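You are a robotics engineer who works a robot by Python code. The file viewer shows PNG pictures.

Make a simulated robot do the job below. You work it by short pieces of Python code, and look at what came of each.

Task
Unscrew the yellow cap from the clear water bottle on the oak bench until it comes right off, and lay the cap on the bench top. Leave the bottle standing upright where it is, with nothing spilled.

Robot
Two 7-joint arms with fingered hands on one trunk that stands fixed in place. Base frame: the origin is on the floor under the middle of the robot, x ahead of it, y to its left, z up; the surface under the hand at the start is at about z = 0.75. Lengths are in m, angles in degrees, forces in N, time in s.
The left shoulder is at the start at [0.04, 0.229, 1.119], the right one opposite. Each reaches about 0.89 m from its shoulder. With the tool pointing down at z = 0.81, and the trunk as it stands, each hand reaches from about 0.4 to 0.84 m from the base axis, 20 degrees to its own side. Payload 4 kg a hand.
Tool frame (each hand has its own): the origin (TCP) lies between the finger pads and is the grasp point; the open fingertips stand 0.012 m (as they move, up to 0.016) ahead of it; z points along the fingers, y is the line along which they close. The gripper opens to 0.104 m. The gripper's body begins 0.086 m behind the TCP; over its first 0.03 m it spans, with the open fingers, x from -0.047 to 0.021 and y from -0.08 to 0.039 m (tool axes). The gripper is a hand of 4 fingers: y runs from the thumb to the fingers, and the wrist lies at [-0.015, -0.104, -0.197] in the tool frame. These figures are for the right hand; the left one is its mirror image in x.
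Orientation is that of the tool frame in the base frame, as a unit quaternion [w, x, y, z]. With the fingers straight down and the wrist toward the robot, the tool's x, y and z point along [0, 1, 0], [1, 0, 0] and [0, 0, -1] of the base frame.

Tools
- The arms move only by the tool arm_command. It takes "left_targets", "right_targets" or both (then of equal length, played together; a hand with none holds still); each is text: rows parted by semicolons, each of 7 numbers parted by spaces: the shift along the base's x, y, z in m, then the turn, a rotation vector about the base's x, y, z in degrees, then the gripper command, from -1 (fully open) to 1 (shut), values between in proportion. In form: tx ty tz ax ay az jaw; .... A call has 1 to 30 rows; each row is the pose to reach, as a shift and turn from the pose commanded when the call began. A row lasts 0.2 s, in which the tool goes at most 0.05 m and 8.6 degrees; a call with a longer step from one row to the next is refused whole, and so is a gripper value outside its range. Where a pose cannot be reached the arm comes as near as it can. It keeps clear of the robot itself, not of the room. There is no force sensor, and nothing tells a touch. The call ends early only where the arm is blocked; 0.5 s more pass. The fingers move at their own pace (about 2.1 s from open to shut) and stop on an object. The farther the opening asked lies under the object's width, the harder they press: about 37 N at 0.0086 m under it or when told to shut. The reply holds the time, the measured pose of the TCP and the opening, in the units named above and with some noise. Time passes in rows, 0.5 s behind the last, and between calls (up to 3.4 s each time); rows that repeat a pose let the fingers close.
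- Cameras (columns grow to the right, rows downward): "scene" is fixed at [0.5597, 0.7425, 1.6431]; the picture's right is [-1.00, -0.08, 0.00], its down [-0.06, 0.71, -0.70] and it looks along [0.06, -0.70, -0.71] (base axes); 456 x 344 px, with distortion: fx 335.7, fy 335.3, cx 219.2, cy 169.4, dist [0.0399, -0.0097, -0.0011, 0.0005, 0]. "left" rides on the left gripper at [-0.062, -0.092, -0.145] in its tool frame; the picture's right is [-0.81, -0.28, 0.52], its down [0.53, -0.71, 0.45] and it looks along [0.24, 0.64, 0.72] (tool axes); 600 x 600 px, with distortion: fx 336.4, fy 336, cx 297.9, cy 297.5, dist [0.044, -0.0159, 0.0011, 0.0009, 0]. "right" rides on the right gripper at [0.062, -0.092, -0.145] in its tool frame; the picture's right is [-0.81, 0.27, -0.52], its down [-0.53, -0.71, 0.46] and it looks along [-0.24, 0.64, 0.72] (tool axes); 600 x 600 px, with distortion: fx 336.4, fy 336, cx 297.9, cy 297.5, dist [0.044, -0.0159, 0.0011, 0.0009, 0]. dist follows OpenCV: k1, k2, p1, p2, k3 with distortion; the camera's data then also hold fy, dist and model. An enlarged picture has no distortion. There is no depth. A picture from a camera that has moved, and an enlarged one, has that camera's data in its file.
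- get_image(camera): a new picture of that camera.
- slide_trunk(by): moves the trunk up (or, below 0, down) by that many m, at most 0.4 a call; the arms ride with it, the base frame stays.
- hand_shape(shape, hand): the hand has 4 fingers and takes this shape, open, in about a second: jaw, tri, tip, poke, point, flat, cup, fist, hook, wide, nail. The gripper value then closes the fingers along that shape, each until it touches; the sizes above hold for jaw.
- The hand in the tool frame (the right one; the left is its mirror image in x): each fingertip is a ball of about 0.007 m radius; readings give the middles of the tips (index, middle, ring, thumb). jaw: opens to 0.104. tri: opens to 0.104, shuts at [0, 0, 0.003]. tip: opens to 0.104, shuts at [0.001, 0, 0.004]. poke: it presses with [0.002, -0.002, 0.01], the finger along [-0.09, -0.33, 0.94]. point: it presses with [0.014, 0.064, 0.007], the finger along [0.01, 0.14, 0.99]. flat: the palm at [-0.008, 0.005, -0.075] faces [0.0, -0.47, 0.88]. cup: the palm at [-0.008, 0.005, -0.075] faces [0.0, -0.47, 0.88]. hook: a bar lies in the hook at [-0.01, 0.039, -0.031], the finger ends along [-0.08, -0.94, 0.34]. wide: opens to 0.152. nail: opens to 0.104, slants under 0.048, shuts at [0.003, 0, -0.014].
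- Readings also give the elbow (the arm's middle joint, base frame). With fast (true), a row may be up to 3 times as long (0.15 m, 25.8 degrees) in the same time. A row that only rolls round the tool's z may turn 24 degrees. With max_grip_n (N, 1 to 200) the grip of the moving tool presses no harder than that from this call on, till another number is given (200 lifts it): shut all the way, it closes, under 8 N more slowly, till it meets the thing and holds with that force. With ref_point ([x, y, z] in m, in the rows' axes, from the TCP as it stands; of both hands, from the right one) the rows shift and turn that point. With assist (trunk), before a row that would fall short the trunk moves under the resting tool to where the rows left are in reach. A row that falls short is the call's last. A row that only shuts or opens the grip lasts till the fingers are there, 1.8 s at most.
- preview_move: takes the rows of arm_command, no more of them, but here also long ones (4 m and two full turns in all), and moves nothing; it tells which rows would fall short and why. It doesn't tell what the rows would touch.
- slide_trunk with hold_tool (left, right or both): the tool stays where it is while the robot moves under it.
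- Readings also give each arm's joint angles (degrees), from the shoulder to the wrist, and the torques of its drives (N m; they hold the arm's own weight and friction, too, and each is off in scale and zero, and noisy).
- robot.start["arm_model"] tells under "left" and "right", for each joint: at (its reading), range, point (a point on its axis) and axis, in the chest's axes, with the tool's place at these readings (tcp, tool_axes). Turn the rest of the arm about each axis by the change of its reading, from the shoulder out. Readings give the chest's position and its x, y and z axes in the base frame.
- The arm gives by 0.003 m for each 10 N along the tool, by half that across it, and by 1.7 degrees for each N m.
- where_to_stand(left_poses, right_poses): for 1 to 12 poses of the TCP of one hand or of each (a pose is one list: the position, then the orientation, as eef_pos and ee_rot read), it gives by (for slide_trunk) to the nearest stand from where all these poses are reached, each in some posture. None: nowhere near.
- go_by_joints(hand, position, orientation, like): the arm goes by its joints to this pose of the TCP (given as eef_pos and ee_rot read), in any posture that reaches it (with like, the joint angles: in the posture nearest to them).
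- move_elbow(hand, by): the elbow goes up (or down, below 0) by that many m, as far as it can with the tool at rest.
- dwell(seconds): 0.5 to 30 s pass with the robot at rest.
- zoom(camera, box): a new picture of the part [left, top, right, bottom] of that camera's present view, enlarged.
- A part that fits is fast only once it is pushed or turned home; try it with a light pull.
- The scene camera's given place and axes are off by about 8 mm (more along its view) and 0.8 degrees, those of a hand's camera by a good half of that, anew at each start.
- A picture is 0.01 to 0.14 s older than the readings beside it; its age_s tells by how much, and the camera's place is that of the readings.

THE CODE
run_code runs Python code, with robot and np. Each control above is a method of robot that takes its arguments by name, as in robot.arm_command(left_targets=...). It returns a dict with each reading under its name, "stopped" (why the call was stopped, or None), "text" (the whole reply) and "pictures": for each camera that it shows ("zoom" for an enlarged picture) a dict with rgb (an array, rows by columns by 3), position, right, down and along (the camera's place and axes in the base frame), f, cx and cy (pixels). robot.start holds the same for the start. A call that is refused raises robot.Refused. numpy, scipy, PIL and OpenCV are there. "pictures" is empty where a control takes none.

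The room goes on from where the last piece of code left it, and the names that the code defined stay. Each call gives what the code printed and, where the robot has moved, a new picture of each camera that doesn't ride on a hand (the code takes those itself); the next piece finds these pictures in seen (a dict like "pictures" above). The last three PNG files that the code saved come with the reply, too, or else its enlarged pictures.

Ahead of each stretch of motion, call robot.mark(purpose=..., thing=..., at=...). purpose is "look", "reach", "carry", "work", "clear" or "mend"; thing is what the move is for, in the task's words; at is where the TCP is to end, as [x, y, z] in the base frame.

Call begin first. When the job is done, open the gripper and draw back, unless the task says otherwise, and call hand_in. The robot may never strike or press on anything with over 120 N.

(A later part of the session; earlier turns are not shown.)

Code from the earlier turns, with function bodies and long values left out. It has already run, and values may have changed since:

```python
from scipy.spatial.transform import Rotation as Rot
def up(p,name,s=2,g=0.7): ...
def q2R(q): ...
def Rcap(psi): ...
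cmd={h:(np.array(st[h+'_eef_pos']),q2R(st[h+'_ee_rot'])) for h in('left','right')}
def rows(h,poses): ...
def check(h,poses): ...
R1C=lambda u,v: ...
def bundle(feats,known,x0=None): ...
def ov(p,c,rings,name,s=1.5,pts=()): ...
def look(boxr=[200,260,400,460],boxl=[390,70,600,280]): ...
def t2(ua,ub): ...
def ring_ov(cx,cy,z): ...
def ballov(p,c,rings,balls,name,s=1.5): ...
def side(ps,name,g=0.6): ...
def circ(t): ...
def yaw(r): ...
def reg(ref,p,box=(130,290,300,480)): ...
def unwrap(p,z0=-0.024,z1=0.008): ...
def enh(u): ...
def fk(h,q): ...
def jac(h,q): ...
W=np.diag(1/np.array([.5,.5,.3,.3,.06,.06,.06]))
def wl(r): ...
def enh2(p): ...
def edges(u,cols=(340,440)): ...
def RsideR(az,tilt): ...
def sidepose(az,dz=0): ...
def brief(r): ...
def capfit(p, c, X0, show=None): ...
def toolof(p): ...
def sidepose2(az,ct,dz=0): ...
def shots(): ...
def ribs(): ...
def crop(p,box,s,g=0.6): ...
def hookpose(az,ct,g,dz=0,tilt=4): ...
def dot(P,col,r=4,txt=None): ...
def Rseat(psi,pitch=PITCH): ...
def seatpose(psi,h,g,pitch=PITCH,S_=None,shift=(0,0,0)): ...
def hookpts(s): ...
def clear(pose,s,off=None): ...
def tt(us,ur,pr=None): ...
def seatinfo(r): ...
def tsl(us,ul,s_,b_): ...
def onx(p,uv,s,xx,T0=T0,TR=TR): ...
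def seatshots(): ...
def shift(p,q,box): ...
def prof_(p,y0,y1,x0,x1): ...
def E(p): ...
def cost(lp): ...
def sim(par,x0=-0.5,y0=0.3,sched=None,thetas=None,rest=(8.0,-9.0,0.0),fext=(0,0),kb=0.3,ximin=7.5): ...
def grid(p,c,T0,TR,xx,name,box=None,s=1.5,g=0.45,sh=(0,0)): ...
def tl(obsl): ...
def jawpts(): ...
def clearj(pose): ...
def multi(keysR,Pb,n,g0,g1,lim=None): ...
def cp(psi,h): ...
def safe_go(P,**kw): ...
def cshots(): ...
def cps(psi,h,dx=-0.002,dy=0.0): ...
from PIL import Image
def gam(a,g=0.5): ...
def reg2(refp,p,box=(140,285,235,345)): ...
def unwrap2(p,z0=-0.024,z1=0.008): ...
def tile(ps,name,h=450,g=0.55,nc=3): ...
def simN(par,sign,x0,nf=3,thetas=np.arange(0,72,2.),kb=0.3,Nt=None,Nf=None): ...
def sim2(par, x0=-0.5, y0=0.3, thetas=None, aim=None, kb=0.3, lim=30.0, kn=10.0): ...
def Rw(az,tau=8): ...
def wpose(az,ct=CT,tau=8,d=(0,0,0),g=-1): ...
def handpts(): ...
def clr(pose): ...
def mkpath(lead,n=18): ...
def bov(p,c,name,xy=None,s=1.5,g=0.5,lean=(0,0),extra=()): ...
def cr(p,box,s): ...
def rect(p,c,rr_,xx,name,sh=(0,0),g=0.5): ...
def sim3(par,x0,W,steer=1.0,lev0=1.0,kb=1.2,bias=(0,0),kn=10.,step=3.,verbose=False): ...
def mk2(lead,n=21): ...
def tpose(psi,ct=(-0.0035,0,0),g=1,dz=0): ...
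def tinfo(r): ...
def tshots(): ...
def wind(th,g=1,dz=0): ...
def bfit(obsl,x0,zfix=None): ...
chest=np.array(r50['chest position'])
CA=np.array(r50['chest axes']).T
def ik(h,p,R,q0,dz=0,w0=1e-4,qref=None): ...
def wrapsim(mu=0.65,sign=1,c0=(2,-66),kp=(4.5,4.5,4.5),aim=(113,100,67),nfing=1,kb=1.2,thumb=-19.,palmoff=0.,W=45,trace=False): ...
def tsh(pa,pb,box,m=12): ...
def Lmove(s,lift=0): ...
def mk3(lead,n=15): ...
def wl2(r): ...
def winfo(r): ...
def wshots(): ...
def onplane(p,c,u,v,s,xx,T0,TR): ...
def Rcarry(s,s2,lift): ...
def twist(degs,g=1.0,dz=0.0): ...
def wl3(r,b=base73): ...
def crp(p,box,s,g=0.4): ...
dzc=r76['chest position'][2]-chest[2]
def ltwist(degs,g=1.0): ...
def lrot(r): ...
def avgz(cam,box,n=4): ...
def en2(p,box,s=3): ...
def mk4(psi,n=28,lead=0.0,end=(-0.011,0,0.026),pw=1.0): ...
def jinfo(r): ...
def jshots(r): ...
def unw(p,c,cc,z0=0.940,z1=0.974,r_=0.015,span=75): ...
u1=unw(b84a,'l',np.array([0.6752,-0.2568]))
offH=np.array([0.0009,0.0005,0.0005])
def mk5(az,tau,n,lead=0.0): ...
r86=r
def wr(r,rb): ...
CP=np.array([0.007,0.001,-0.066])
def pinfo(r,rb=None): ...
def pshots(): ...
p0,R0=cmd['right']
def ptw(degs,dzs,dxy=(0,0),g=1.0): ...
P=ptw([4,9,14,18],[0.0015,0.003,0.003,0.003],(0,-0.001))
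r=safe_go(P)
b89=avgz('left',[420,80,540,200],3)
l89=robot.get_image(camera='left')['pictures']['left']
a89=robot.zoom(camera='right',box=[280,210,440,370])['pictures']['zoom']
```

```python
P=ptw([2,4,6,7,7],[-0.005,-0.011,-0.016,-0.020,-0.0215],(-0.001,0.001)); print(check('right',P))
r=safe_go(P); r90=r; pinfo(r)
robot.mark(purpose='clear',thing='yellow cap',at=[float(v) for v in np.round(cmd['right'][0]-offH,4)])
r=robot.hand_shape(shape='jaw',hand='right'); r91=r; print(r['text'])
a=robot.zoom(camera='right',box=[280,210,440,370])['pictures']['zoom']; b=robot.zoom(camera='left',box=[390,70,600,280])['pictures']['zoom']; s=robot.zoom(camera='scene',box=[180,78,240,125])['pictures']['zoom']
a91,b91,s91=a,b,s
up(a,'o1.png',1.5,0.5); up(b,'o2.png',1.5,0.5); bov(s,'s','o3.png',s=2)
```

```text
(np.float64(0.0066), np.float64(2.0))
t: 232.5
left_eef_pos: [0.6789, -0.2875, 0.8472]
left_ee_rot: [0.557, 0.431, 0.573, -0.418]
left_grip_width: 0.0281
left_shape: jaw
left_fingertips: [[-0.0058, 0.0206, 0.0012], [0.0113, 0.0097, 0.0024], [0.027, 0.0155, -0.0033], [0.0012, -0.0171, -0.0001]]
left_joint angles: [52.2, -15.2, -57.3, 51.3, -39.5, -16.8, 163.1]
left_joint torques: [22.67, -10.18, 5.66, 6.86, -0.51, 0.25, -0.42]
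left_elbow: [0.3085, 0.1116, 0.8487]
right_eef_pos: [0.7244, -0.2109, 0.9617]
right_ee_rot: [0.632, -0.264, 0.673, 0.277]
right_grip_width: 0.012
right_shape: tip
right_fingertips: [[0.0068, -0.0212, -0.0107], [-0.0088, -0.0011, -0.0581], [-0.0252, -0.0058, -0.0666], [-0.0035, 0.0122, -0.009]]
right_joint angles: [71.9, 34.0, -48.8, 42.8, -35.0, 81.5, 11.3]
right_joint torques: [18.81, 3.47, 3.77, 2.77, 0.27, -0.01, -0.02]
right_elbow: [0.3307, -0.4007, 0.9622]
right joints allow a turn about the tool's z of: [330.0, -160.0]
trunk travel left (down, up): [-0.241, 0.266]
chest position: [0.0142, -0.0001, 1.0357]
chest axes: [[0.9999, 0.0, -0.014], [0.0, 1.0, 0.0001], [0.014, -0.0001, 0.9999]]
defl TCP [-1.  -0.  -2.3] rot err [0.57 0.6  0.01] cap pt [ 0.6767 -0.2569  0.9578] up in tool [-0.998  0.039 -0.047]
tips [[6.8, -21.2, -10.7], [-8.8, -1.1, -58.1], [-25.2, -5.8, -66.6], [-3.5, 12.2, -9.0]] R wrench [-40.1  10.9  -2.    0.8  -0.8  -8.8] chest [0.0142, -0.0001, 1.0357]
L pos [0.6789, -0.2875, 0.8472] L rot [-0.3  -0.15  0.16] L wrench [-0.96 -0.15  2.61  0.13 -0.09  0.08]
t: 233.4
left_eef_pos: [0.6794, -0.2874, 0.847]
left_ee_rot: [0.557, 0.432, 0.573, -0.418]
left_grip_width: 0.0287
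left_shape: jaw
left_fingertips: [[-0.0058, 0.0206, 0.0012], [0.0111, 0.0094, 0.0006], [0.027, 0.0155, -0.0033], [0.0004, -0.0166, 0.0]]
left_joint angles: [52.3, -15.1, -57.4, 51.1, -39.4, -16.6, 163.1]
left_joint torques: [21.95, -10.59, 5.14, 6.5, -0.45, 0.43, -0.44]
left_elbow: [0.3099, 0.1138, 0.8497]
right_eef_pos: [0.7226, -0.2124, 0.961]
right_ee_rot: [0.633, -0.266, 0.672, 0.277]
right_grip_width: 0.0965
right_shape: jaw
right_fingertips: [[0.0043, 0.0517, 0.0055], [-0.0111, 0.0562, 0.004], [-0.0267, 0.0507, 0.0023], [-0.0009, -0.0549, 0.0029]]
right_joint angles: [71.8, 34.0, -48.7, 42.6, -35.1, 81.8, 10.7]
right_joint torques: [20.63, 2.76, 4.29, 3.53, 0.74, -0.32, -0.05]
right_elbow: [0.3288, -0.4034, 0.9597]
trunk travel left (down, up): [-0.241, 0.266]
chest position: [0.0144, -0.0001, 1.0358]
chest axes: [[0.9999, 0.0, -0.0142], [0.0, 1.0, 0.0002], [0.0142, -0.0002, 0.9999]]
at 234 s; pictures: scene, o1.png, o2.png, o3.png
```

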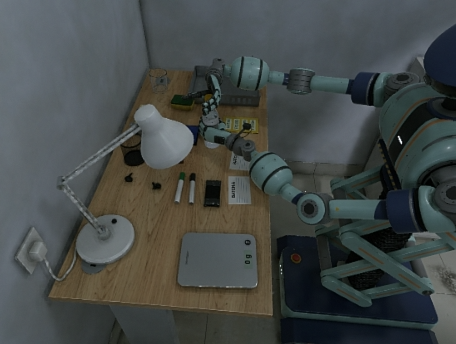

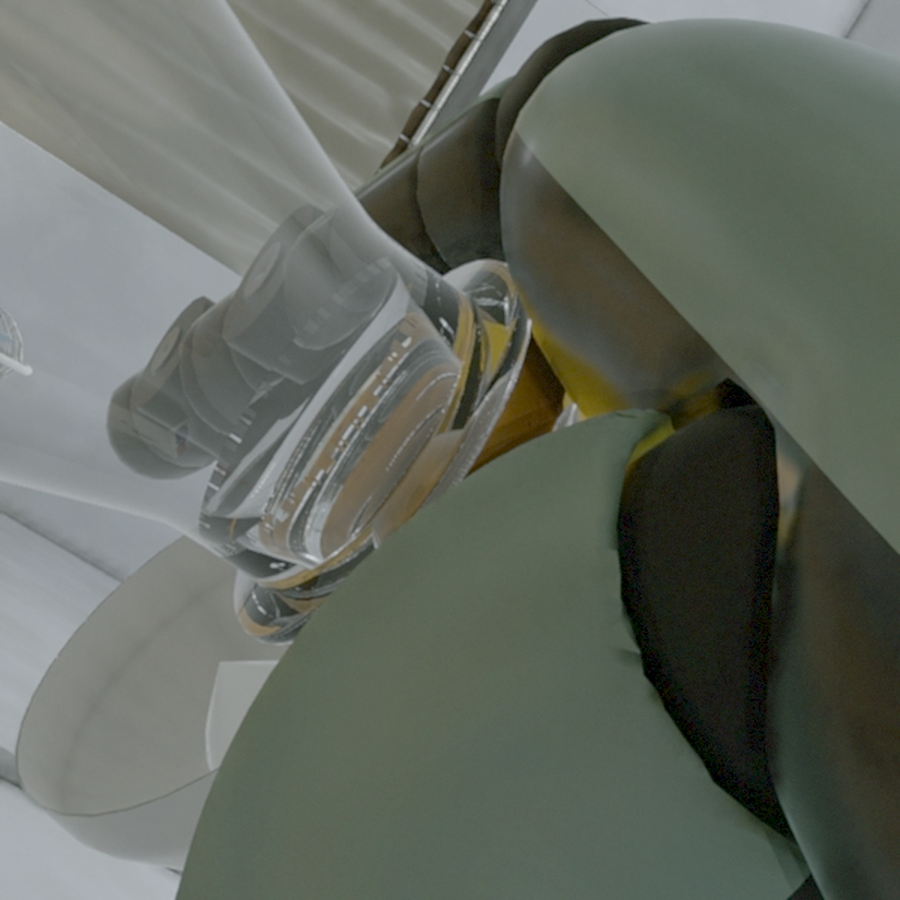

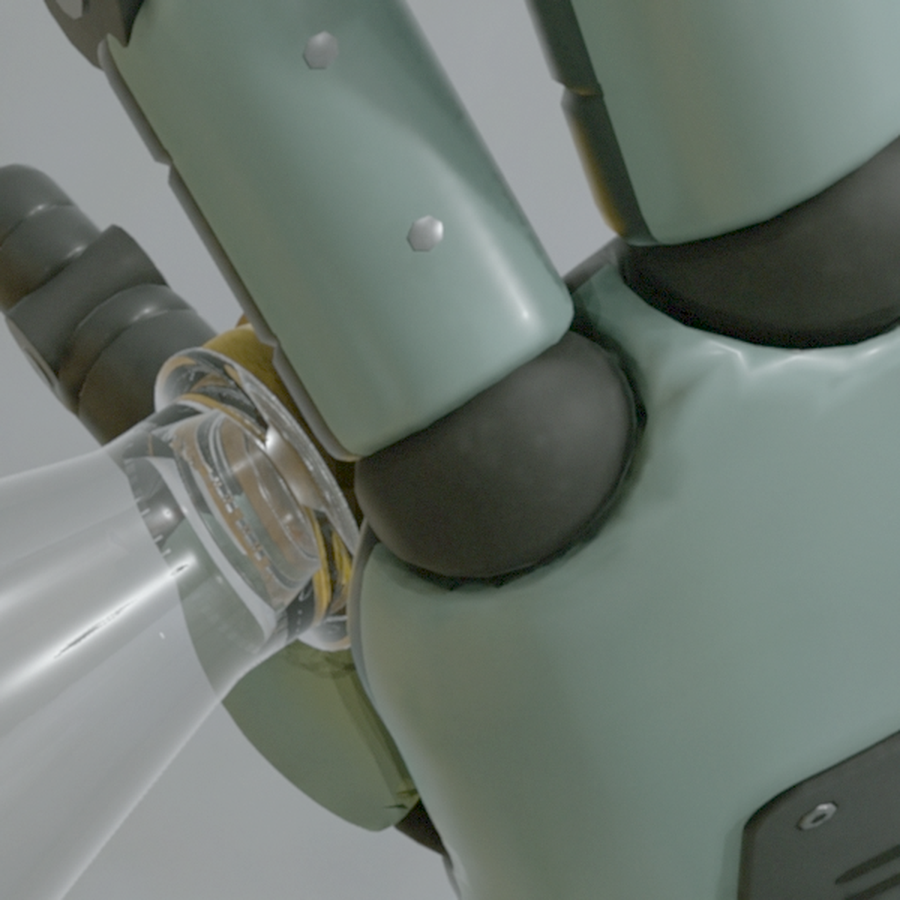

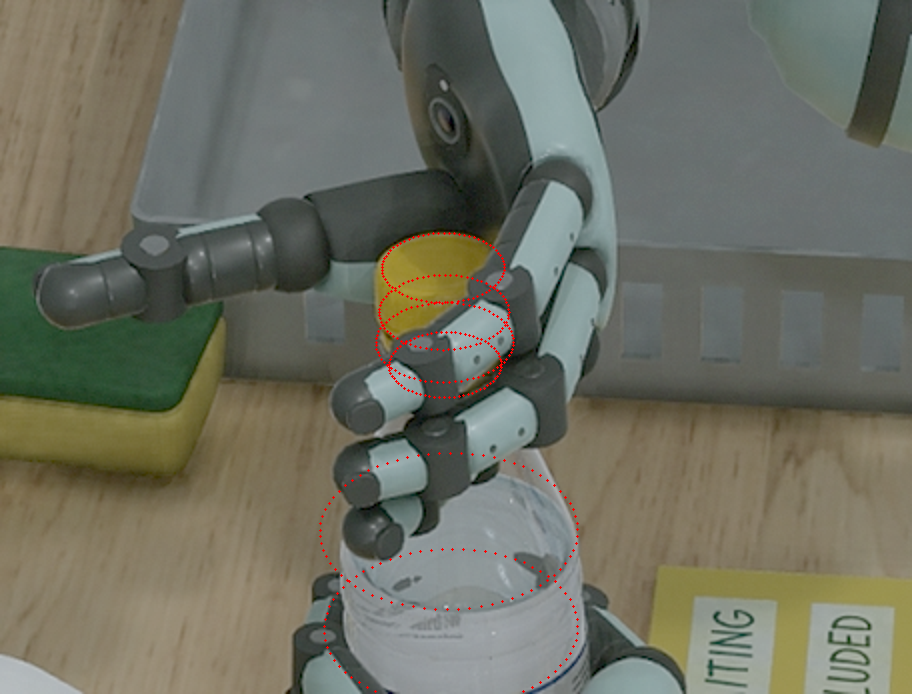

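```python
p0,R0=cmd['right']; capE=np.array([0.6755,-0.2562,0.9612]); capA=capE.copy()
cA=R0.inv().apply(capE+offH-p0); print('cap in tool',np.round(cA,4))
P=mk4(-40,26,-0.06,end=(-0.001,0,0.026)); P=[(p,R,-1) for p,R,g in P]
print([round(np.degrees((R*cmd['right'][1].inv()).magnitude())) for _,R,_ in P[-3:]],check('right',P),[clr(x)[0] for x in P][:6],min(clr(x)[2] for x in P))
pv=robot.preview_move(right_targets=rows('right',P)); print(pv['text'])
```

```text
cap in tool [ 0.0013  0.0018 -0.0659]
[166, 171, 175] (np.float64(0.0083), np.float64(8.39)) [0.0041, 0.0082, 0.0099, 0.0112, 0.013, 0.0143] 0.062
every row is in reach
right fingertips at the last pose, as now bent (base frame): [[0.725, -0.289, 0.985], [0.713, -0.302, 0.984], [0.703, -0.315, 0.987], [0.631, -0.217, 0.985]]
at 234 s; pictures: scene
```

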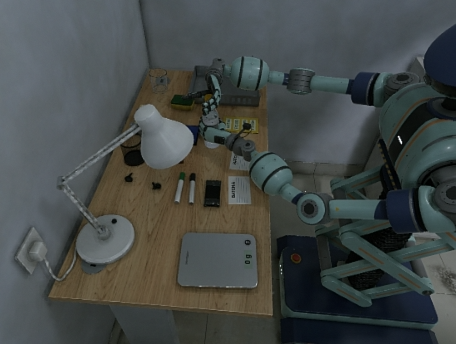

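```python
robot.mark(purpose='reach',thing='yellow cap',at=[float(v) for v in np.round(capA+[0,0,0.003],4)])
r=safe_go(P)
if not r['stopped']:
    r=robot.hand_shape(shape='tri',hand='right'); print(r['right_fingertips'])
r92=r
a=robot.zoom(camera='right',box=[200,260,400,460])['pictures']['zoom']; b=avgz('left',[390,70,600,280],4); b['rgb']=b['rgb'].astype(np.uint8); s=robot.zoom(camera='scene',box=[180,78,240,125])['pictures']['zoom']
a92,b92,s92=a,b,s
u2=unw(b,'l',np.array([0.6752,-0.2568])); print(edges(u1),edges(u2))
Image.fromarray(np.vstack([gam(u1,0.55),gam(u2,0.55)])).resize((1125,int(1.5*(u2.shape[0]+u1.shape[0])))).save('o3.png')
bov(a,'r','o1.png'); bov(b,'l','o2.png')
```

```text
t: 241.1
left_eef_pos: [0.6791, -0.2874, 0.8469]
left_ee_rot: [0.558, 0.432, 0.572, -0.418]
left_grip_width: 0.0284
left_shape: jaw
left_fingertips: [[-0.0069, 0.0199, 0.0014], [0.0111, 0.0094, 0.0006], [0.0269, 0.0145, -0.003], [-0.0018, -0.0168, -0.0009]]
left_joint angles: [52.1, -15.2, -57.2, 51.1, -40.0, -16.6, 163.0]
left_joint torques: [20.79, -10.27, 6.05, 6.32, -0.44, 0.29, -0.2]
left_elbow: [0.3055, 0.1134, 0.8493]
right_eef_pos: [0.6753, -0.2541, 0.9887]
right_ee_rot: [0.002, 0.908, 0.419, -0.001]
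right_grip_width: 0.0986
right_shape: jaw
right_fingertips: [[0.0053, 0.0593, 0.0029], [-0.0109, 0.0592, 0.0037], [-0.0283, 0.0589, 0.0012], [-0.0006, -0.0601, 0.0025]]
right_joint angles: [121.1, 30.8, -114.8, 77.4, 79.9, -83.4, 83.6]
right_joint torques: [19.47, -1.96, 6.25, -2.86, -0.67, 0.08, 0.01]
right_elbow: [0.3127, -0.3836, 1.1859]
right joints allow a turn about the tool's z of: [60.0, -120.0]
trunk travel left (down, up): [-0.241, 0.266]
chest position: [0.0141, -0.0, 1.0363]
chest axes: [[0.9999, 0.0, -0.0143], [0.0, 1.0, 0.0001], [0.0143, -0.0001, 0.9999]]
[[0.009, 0.058, 0.003], [-0.0089, 0.0592, 0.0047], [-0.0251, -0.0068, -0.0534], [-0.0006, -0.0601, 0.0025]]
[8.214, 20.044, 21.719, 25.443] [7.866, 19.65, 21.626, 25.268]
at 245 s; pictures: scene, o3.png, o1.png, o2.png
```

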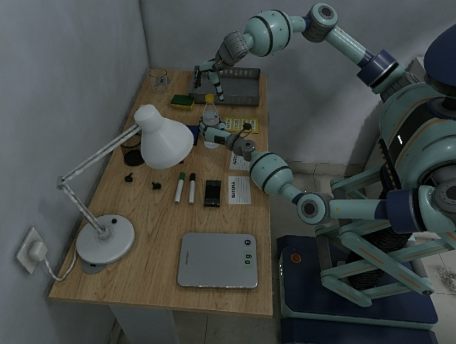

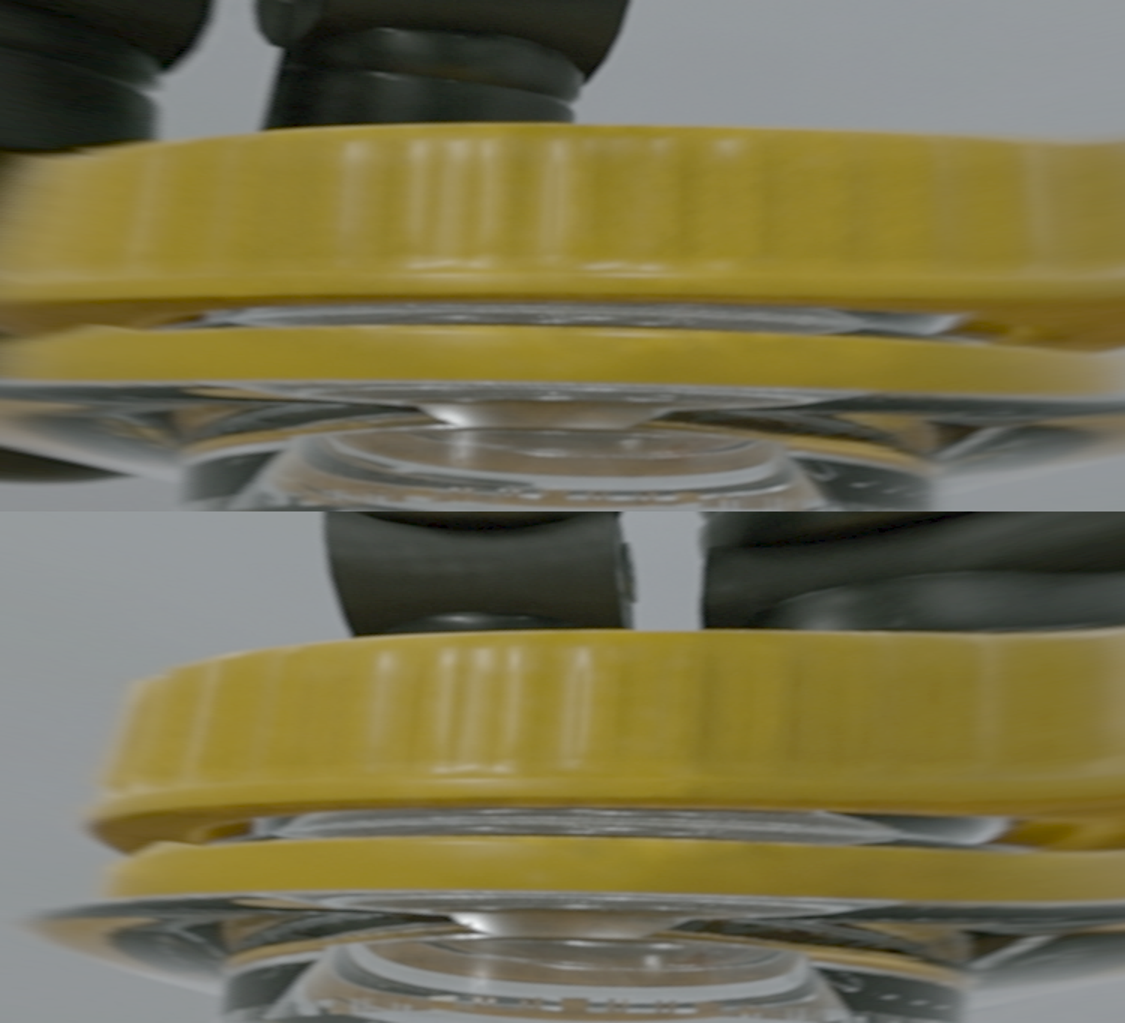

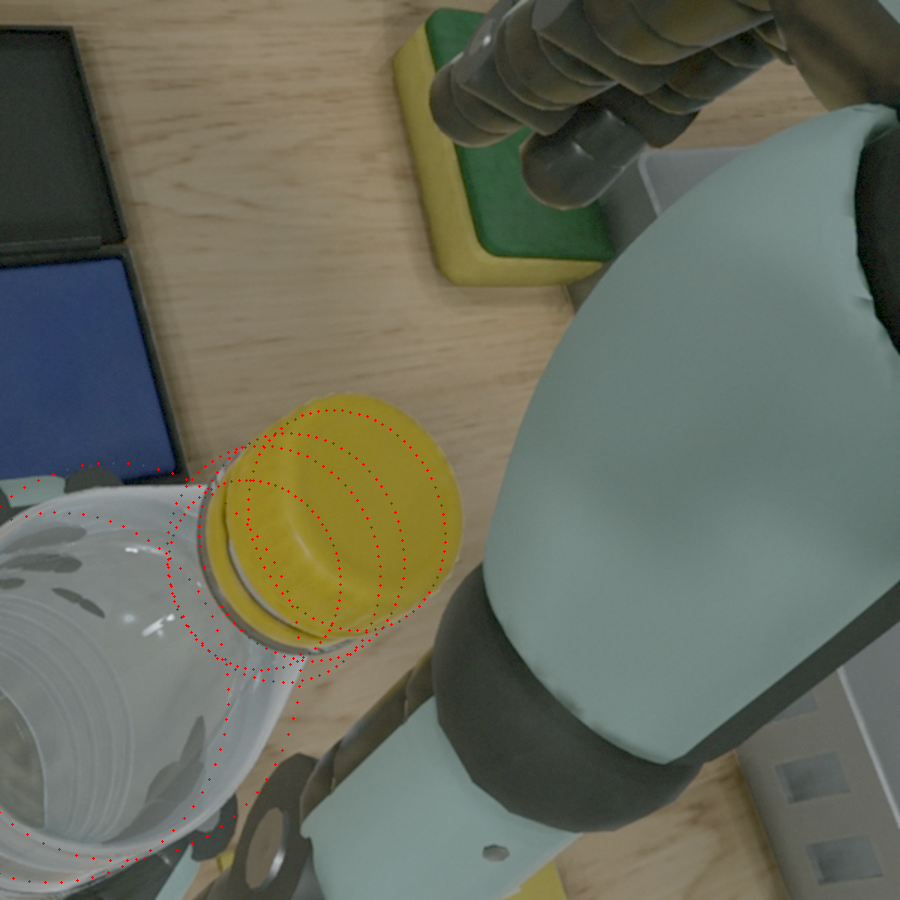

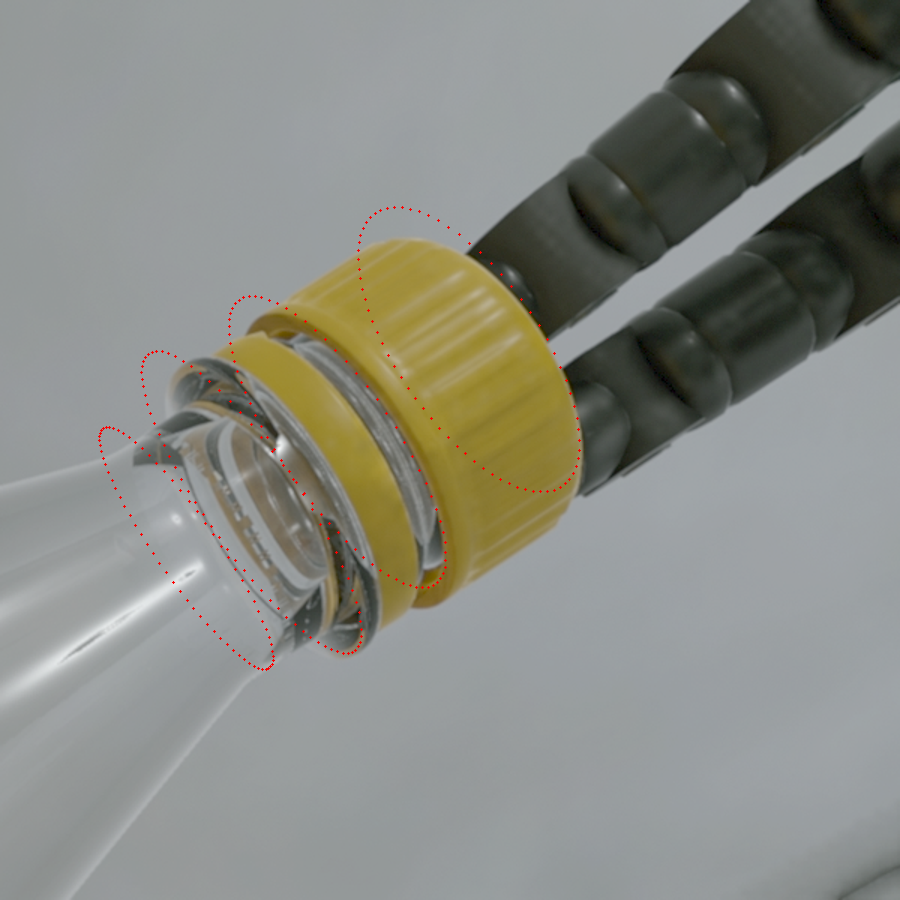

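```python
l92=robot.get_image(camera='left')['pictures']['left']; f92=robot.zoom(camera='left',box=[40,330,260,550])['pictures']['zoom']; s92b=robot.zoom(camera='scene',box=[175,90,250,155])['pictures']['zoom']
up(f92,'o1.png',1.5,0.6); up(s92b,'o2.png',2,0.6); print(s92b['rgb'].shape); rr92=robot.get_image(camera='right')['pictures']['right']; up(rr92,'o3.png',1.5,0.55)
```

```text
(347, 456, 3)
at 249 s; pictures: o1.png, o2.png, o3.png
```

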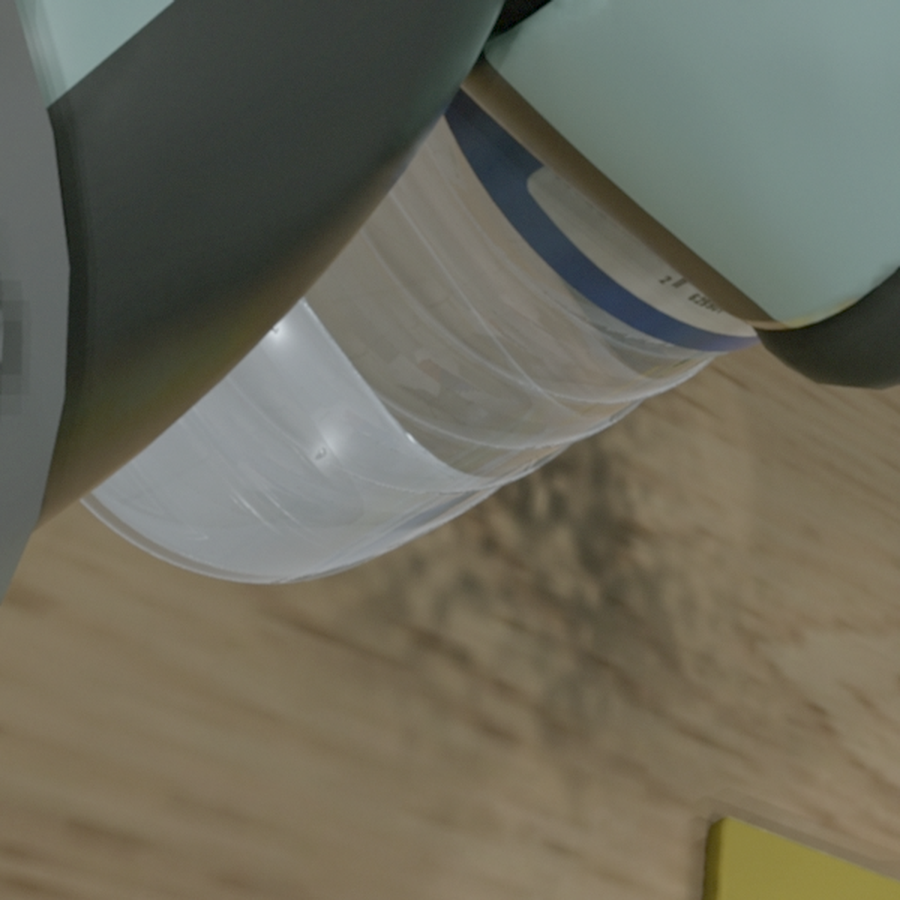

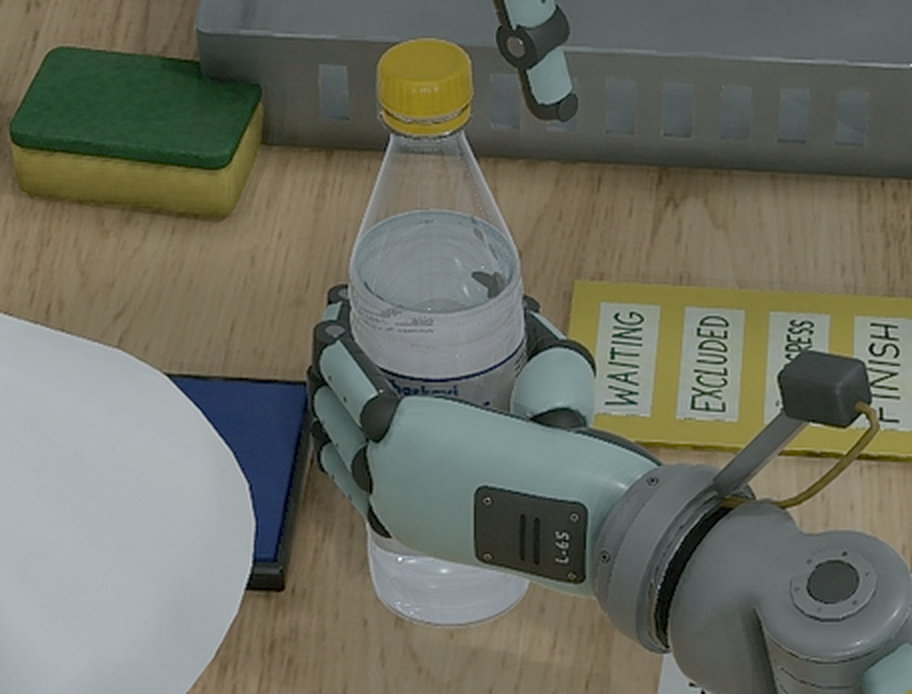

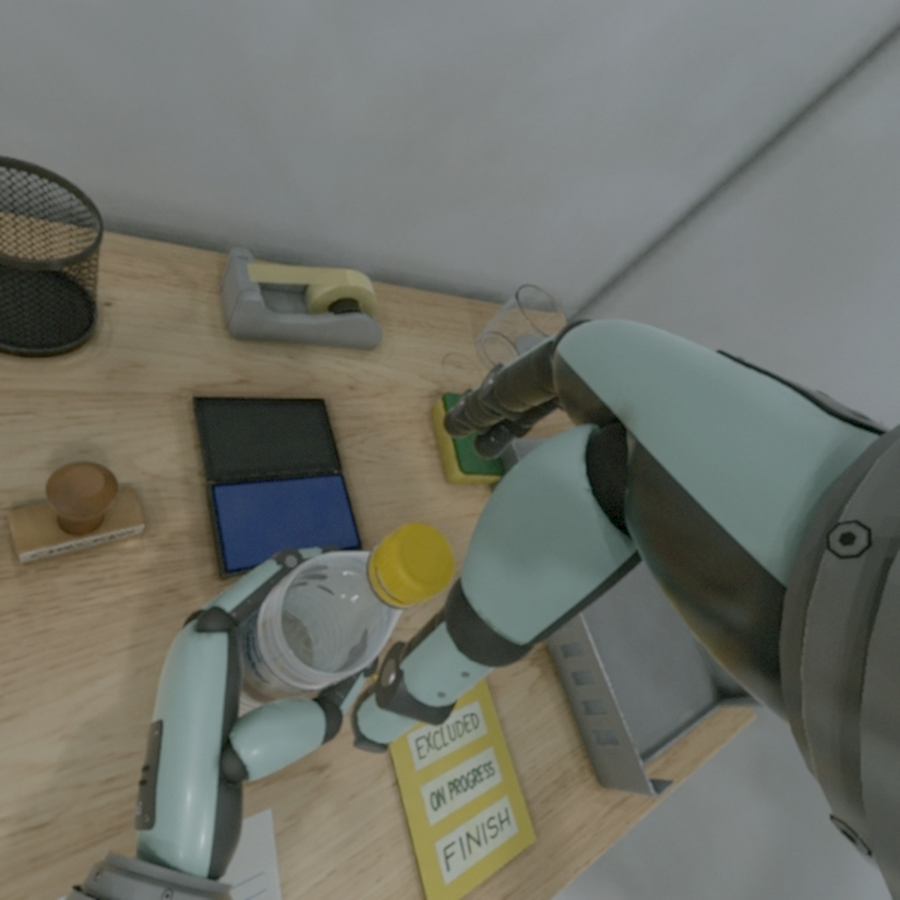

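```python
oR=(a92,'r',1.5,[(345,394),(400,408),(440,445),(462,515),(450,570),(420,605),(300,408),(265,435),(205,486),(100,487),(290,700),(250,770)])
oL=(b92,'l',1.5,[(410,238),(460,252),(505,285),(550,345),(578,420),(578,490),(555,525),(490,572),(300,290),(350,258),(135,435),(280,658),(2,485),(80,465),(200,735),(68,897)])
oF=(f92,'l',1.5,[(85,503),(150,553),(260,585),(340,573),(430,530),(560,455),(710,365)])
oS=(s92b,'s',2,[(425,39),(378,75),(472,75),(387,150),(362,220),(470,150),(505,225),(350,280),(522,280),(369,560),(385,607),(445,629),(505,612)])
for sub in ([oR,oL,oF,oS],[oR,oL,oF],[oL,oF,oS]):
    x2=bfit(sub,[0.67,-0.253,0.751,0.02,-0.02]); a2=np.array([x2[3],x2[4],1]); a2/=np.linalg.norm(a2); print('cap',np.round(x2[:3]+a2*0.2105,4),'lean',round(np.degrees(np.hypot(x2[3],x2[4])),2))
```

```text
[ 0.6664 -0.241   0.7518  0.0463 -0.0882] [ 1.3  1.7  1.5  0.6 -0.5 -0.9  0.9  0.7  1.2  1.8 -0.4 -1.1  0.2 -0.2 -0.3 -0.3 -0.4 -0.  -0.3  0.   0.4  0.4  0.  -0.9 -0.5 -0.5 -0.9 -0.6 -2.2 -1.6 -0.3  0.1  0.9  0.9  0.6  0.  -1.8  2.7 -2.2
 -1.5  0.9  0.8 -2.2  1.4 -1.   0.5  1.5  1.2 -0.2]
cap [ 0.6761 -0.2595  0.9613] lean 5.71
[ 0.6678 -0.2437  0.7519  0.0456 -0.0776] [-0.2  0.4  0.5  0.4 -0.   0.3 -0.2 -0.4 -0.4  0.2 -0.1 -1.   0.2 -0.1  0.  -0.   0.   0.5  0.2  0.5  0.3  0.2 -0.  -0.7 -0.3 -0.4 -0.7 -0.6  0.   0.1  0.4 -0.3  0.1  0.3  0.1 -0.1]
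cap [ 0.6774 -0.2599  0.9615] lean 5.16
[ 0.6674 -0.2423  0.7506  0.0313 -0.0751] [-0.1 -0.4 -0.3 -0.4 -0.4 -0.2 -0.5 -0.2  0.1  0.1 -0.2 -1.1 -0.4 -0.4 -0.9 -0.6 -2.1 -1.7 -0.5 -0.2  0.6  0.6  0.3  1.5  0.1  0.8 -0.1  0.   0.1  0.3 -1.3  0.5 -1.6 -0.1  1.1  1.3 -0.5]
cap [ 0.674  -0.2581  0.9604] lean 4.66
at 249 s; pictures: none, as the robot has not moved
```

```python
bb=np.array([0.6676,-0.2432,0.7519]); aa=np.array([0.041,-0.077,1.0]); aa/=np.linalg.norm(aa); bh=np.array([0.6745,-0.2562,0.7498])
rvb=np.cross(aa,[0,0,1]); pL,RL=cmd['left']; n=7
ss=np.arange(1,n+1)/n; ss=ss*ss*(3-2*ss)
PL=[(bb+(bh-bb)*s_+[0,0,0.0008*np.sin(np.pi*s_)]+Rot.from_rotvec(rvb*s_).apply(pL-bb),Rot.from_rotvec(rvb*s_)*RL,1.0) for s_ in ss]
print(np.round(PL[-1][0]-pL,4),np.round(np.degrees(rvb),2),check('left',PL))
q,e=ik('left',PL[-1][0],PL[-1][1],np.array(r92['left_joint angles']),dzc); print(np.round(q,1),e,'wrist',np.round(PL[-1][0]+PL[-1][1].apply([0.015,-0.104,-0.197]),3),'now',np.round(pL+RL.apply([0.015,-0.104,-0.197]),3))
capA=np.array([0.675,-0.2565,0.961]); p0,R0=cmd['right']; print('cmd-meas',p0-np.array(r92['right_eef_pos']))
pe=capA+offH+[0,0,0.024]
sr=np.arange(1,n+1)/n; sr=sr-np.sin(2*np.pi*sr)/(2*np.pi)*0.25
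P=[(p0+(pe-p0)*s_,Rcap(-40-45*s_),-1+0.6*s_) for s_ in sr]; print(check('right',P))
pv=robot.preview_move(right_targets=rows('right',P),left_targets=rows('left',PL)); print(pv['text'])
```

```text
[ 0.0029 -0.0056  0.0016] [-4.4  -2.34  0.  ] (np.float64(0.0014), np.float64(1.06))
[ 50.1 -21.  -44.7  42.4 -57.5  -8.  170. ] 9.081247323152484 wrist [ 0.53  -0.135  0.822] now [ 0.526 -0.128  0.839]
cmd-meas [ 0.00144279 -0.00053396 -0.0009    ]
(np.float64(0.0005), np.float64(7.98))
left hand would fall short: row 7 (row 7: joint 2, 7 at its end (1 is at the shoulder); short by 0.004 m and 1.0 degrees; another posture of the arm reaches the last pose; with assist the robot looks for a place from which the rows are in reach)
left fingertips at the last pose, as now bent (base frame): [[0.7, -0.291, 0.855], [0.691, -0.294, 0.839], [0.695, -0.289, 0.822], [0.666, -0.3, 0.849]]
right fingertips at the last pose, as now bent (base frame): [[0.688, -0.314, 0.983], [0.671, -0.316, 0.982], [0.65, -0.252, 1.041], [0.67, -0.197, 0.983]]
at 252 s; pictures: scene
```

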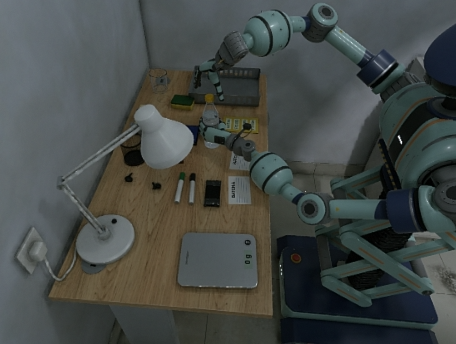

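```python
def mkL(yaw,bh,n=7,f=1.0):
    ss=np.arange(1,n+1)/n; ss=ss*ss*(3-2*ss); out=[]
    for s_ in ss:
        Q=Rot.from_euler('z',yaw*s_,degrees=True)*Rot.from_rotvec(rvb*s_*f)
        out.append((bb+(bh-bb)*s_+[0,0,0.0008*np.sin(np.pi*s_)]+Q.apply(pL-bb),Q*RL,1.0))
    return out
for yaw in (0,-4,-8,-12):
  for bh_ in ([0.6745,-0.2562,0.7498],[0.6745,-0.252,0.7498]):
    PL=mkL(yaw,np.array(bh_)); q,e=ik('left',PL[-1][0],PL[-1][1],np.array(r92['left_joint angles']),dzc); print(yaw,bh_,np.round(q,1),round(e,1),np.round(CA@fk('left',q)[2][3] +chest+[0,0,dzc],3) if False else '')
PL=mkL(-8,np.array([0.6745,-0.254,0.7498]))
pv=robot.preview_move(left_targets=rows('left',PL)); print(pv['text'])
```

```text
0 [0.6745, -0.2562, 0.7498] [ 50.1 -21.  -44.7  42.4 -57.5  -8.  170. ] 9.1 
0 [0.6745, -0.252, 0.7498] [ 49.3 -21.  -43.2  42.9 -59.2  -7.2 170. ] 7.5 
-4 [0.6745, -0.2562, 0.7498] [ 50.5 -21.  -42.5  40.8 -58.7  -2.1 170. ] 7.6 
-4 [0.6745, -0.252, 0.7498] [ 49.7 -21.  -40.9  41.2 -60.3  -1.3 170. ] 6.1 
-8 [0.6745, -0.2562, 0.7498] [ 54.5 -21.  -47.   33.1   6.8   7.3 111.1] 0.0 
-8 [0.6745, -0.252, 0.7498] [ 52.8 -21.  -43.   35.  -11.8   6.6 125.4] 0.0 
-12 [0.6745, -0.2562, 0.7498] [ 56.3 -21.  -47.   29.7 -15.8  11.8 134.9] 0.0 
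-12 [0.6745, -0.252, 0.7498] [ 54.5 -21.  -42.2  31.8 -30.9  11.7 144.8] 0.0 
every row is in reach
left fingertips at the last pose, as now bent (base frame): [[0.695, -0.292, 0.855], [0.686, -0.294, 0.839], [0.691, -0.29, 0.822], [0.66, -0.296, 0.848]]
at 254 s; pictures: scene
```

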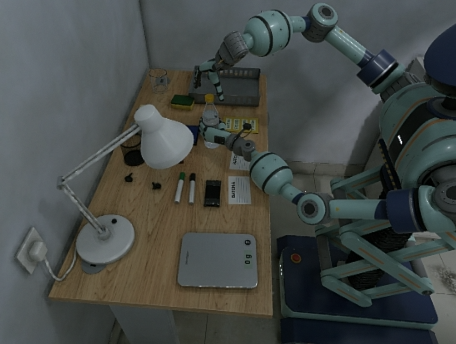

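```python
for f,yaw,bh_ in ((0.75,0,[0.6725,-0.250,0.7502]),(0.75,-2,[0.6725,-0.250,0.7502]),(0.8,-2,[0.6725,-0.249,0.7501]),(0.9,-2,[0.672,-0.248,0.7499])):
    PL=mkL(yaw,np.array(bh_),f=f); q,e=ik('left',PL[-1][0],PL[-1][1],np.array(r92['left_joint angles']),dzc); print(f,yaw,bh_,np.round(q,1),round(e,1))
f=0.8; bh=np.array([0.6725,-0.249,0.7501]); PL=mkL(-2,bh,f=f)
an=(Rot.from_euler('z',-2,degrees=True)*Rot.from_rotvec(rvb*f)).apply(aa); capA=bh+an*0.2108; print('cap to be',np.round(capA,4))
p0,R0=cmd['right']; offH=np.array([0.0012,0.0,-0.0004]); pe=capA+offH+[0,0,0.024]
P=[(p0+(pe-p0)*s_,Rcap(-40-45*s_),-1+0.6*s_) for s_ in sr]; print(check('right',P))
pv=robot.preview_move(right_targets=rows('right',P),left_targets=rows('left',PL)); print(pv['text'])
```

```text
0.75 0 [0.6725, -0.25, 0.7502] [ 49.6 -21.  -43.8  42.5 -58.9  -7.6 170. ] 4.3
0.75 -2 [0.6725, -0.25, 0.7502] [ 49.8 -21.  -42.6  41.8 -59.6  -4.5 170. ] 3.5
0.8 -2 [0.6725, -0.249, 0.7501] [ 49.4 -21.  -41.9  42.1 -60.3  -4.2 170. ] 3.5
0.9 -2 [0.672, -0.248, 0.7499] [ 48.6 -21.  -40.9  42.8 -61.3  -3.8 170. ] 3.7
cap to be [ 0.6741 -0.2523  0.9609]
(np.float64(0.0008), np.float64(7.98))
every row is in reach
left fingertips at the last pose, as now bent (base frame): [[0.699, -0.286, 0.855], [0.688, -0.288, 0.838], [0.693, -0.284, 0.822], [0.663, -0.294, 0.848]]
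right fingertips at the last pose, as now bent (base frame): [[0.688, -0.31, 0.982], [0.67, -0.313, 0.981], [0.649, -0.248, 1.04], [0.669, -0.193, 0.982]]
at 256 s; pictures: scene
```

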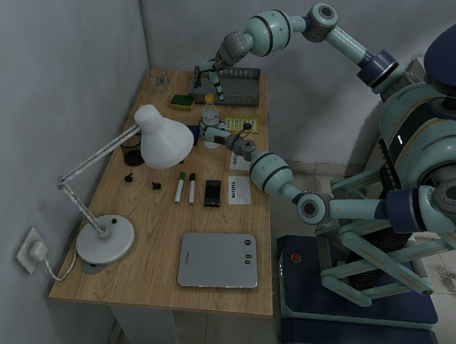

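```python
robot.mark(purpose='mend',thing='clear water bottle',at=[float(v) for v in np.round(PL[-1][0],4)])
r=safe_go(P,left_targets=rows('left',PL)); r93=r
if not r['stopped']: cmd['left']=(PL[-1][0],PL[-1][1])
print(lrot(r),cmd['left'][0]-np.array(r['left_eef_pos']),cmd['right'][0]-np.array(r['right_eef_pos']))
a=robot.zoom(camera='right',box=[170,260,370,460])['pictures']['zoom']; b=robot.zoom(camera='left',box=[390,70,600,280])['pictures']['zoom']; s=robot.zoom(camera='scene',box=[175,90,250,155])['pictures']['zoom']
f93=robot.zoom(camera='left',box=[40,330,260,550])['pictures']['zoom']
a93,b93,s93=a,b,s
bov(a,'r','o1.png'); bov(b,'l','o2.png'); up(s,'o3.png',2,0.6)
print(tsh(f92,f93,(100,330,380,410),m=25),tsh(b92,b93,(100,150,400,450),m=40))
```

```text
t: 259.1
left_eef_pos: [0.679, -0.2897, 0.8484]
left_ee_rot: [0.575, 0.431, 0.541, -0.437]
left_grip_width: 0.0283
left_shape: jaw
left_fingertips: [[-0.0056, 0.0194, 0.0009], [0.0104, 0.0097, 0.0016], [0.0269, 0.0145, -0.003], [0.0004, -0.0172, -0.0001]]
left_joint angles: [46.2, -20.9, -40.7, 46.6, -64.7, -4.8, 170.8]
left_joint torques: [17.83, -10.13, 2.8, 4.85, 0.14, -0.24, -0.28]
left_elbow: [0.2821, 0.085, 0.8344]
right_eef_pos: [0.674, -0.2529, 0.9831]
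right_ee_rot: [0.003, 0.999, 0.041, -0.005]
right_grip_width: 0.0714
right_shape: tri
right_fingertips: [[0.0088, 0.0439, 0.0041], [-0.0092, 0.0441, 0.004], [-0.0255, -0.0068, -0.0556], [-0.0002, -0.0439, 0.0024]]
right_joint angles: [115.3, 14.7, -116.9, 51.5, 86.8, -106.2, 111.2]
right_joint torques: [21.75, 0.43, 4.19, -3.17, -0.68, -0.14, 0.09]
right_elbow: [0.3557, -0.2875, 1.1692]
left joints allow a turn about the tool's z of: [0.0, 0.0]
right joints allow a turn about the tool's z of: [10.0, -160.0]
trunk travel left (down, up): [-0.241, 0.266]
chest position: [0.0142, 0.0004, 1.0378]
chest axes: [[0.9999, 0.0, -0.0137], [0.0, 1.0, 0.0], [0.0137, 0.0, 0.9999]]
[-0.44 -0.6   0.24] [ 0.00169062  0.00055713 -0.00034881] [0.00131818 0.00058721 0.00136776]
(array([1, 0]), 0.95) (array([ 2, -1]), 0.349)
at 259 s; pictures: scene, o1.png, o2.png, o3.png
```

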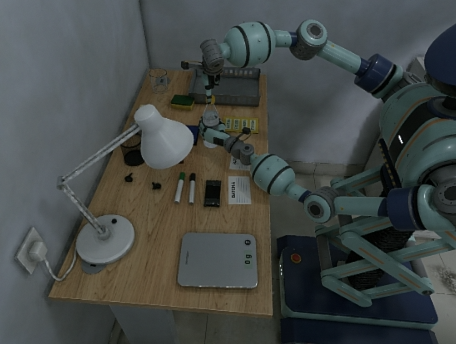

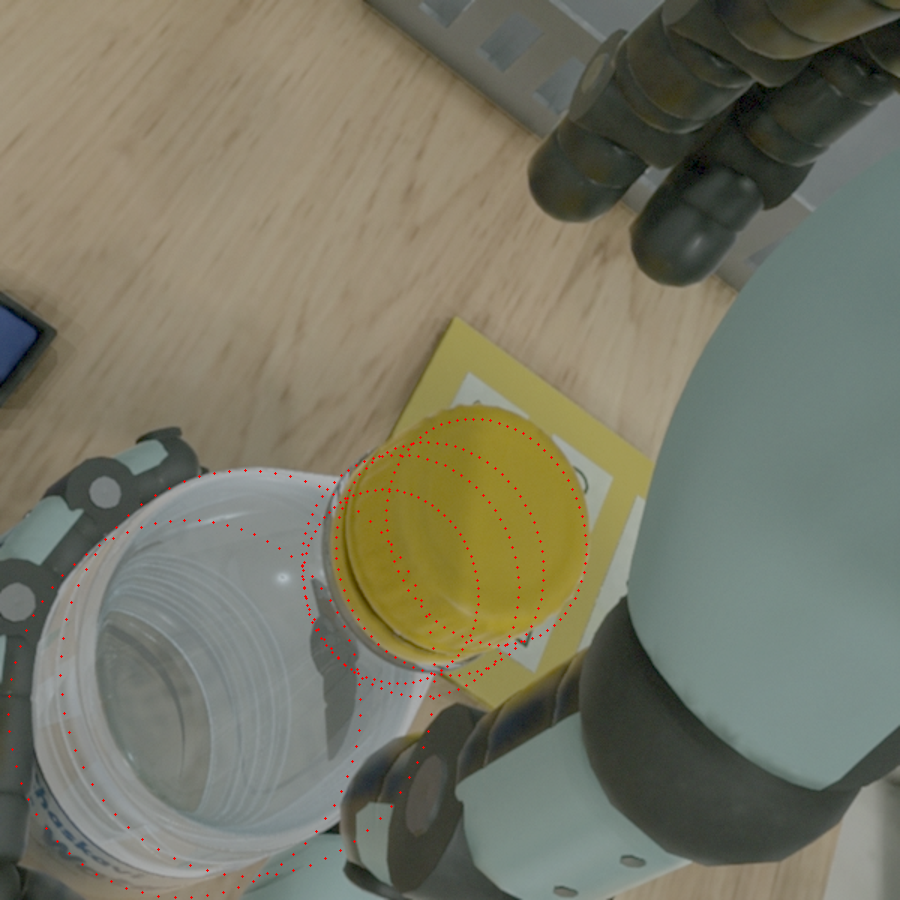

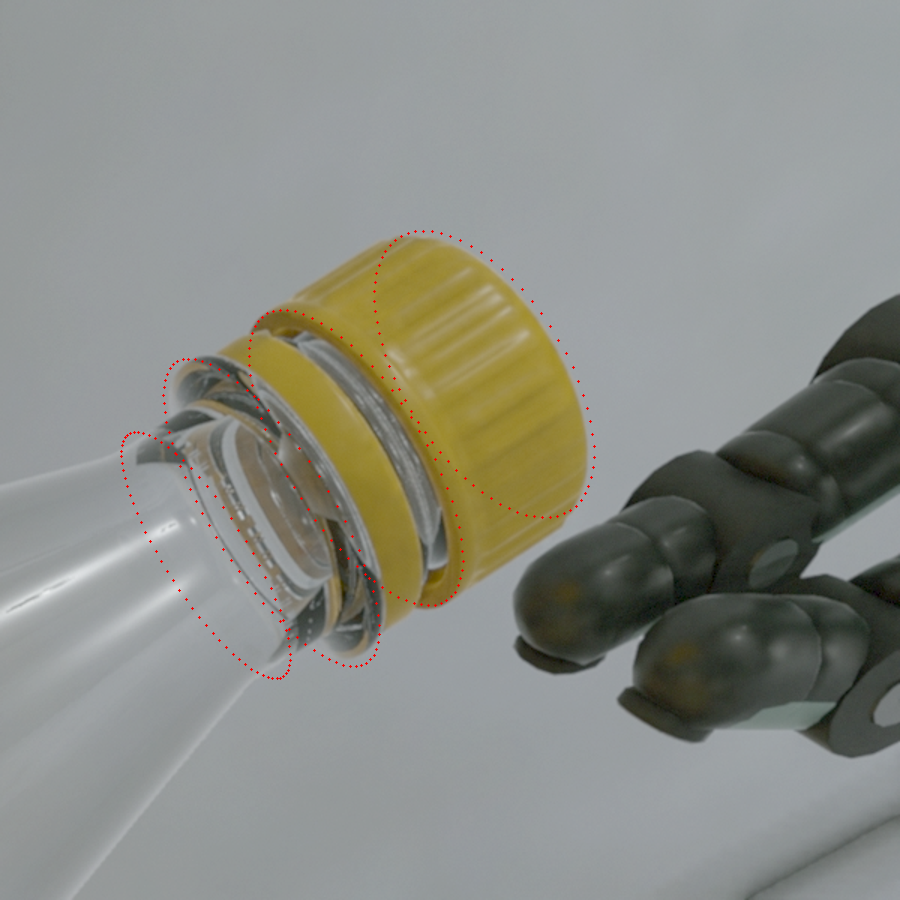

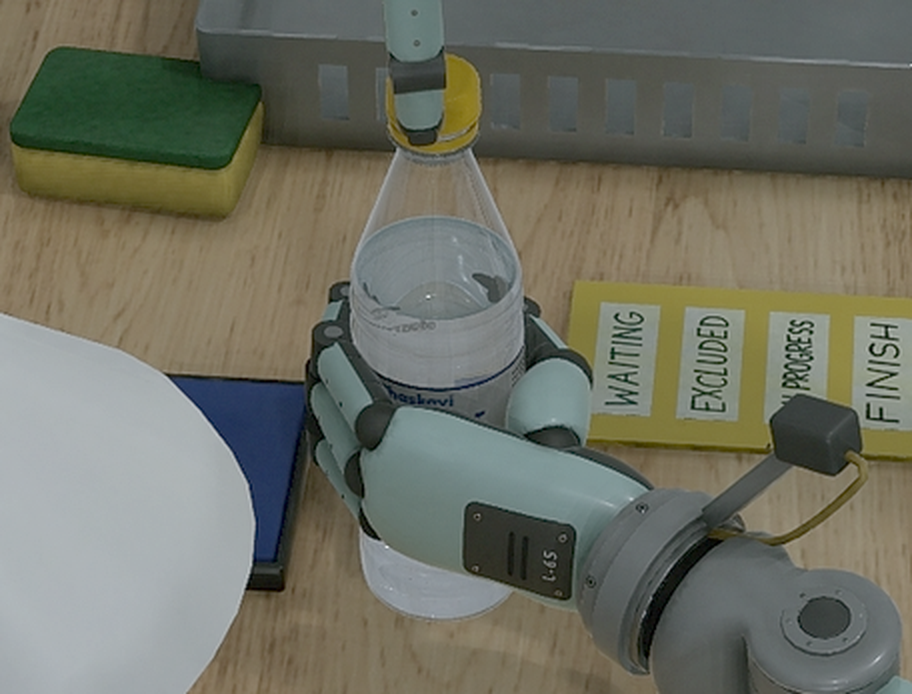

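```python
oR=(a93,'r',1.5,[(480,405),(530,422),(570,462),(590,525),(580,580),(545,620),(430,418),(385,445),(335,477),(240,468),(430,680),(395,755)])
oL=(b93,'l',1.5,[(413,237),(465,252),(512,287),(556,345),(584,425),(583,490),(560,528),(495,572),(303,290),(352,257),(137,433),(283,658),(2,485),(80,465),(202,735),(72,897)])
oF=(f93,'l',1.5,[(86,503),(151,553),(261,585),(341,573),(431,530),(561,455),(711,365)])
x2=bfit([oR,oL,oF],[0.672,-0.25,0.751,0.0,-0.01]); a2=np.array([x2[3],x2[4],1]); a2/=np.linalg.norm(a2); capA=x2[:3]+a2*0.2105; print('cap',np.round(capA,4),'lean',round(np.degrees(np.hypot(x2[3],x2[4])),2))
```

```text
[ 0.6719 -0.2497  0.7513  0.0189 -0.0189] [-0.1  0.8  1.2  1.5  1.1  0.6 -1.3 -0.8  1.5  2.7 -0.9 -1.7  0.4 -0.1 -0.2 -0.3 -0.2  0.4  0.3  0.5  0.7  0.9  0.6 -0.8 -0.2 -0.2 -1.3 -1.   1.2  1.   0.9 -0.3 -0.3 -0.  -0.1  0.2]
cap [ 0.6758 -0.2537  0.9618] lean 1.53
at 259 s; pictures: none, as the robot has not moved
```

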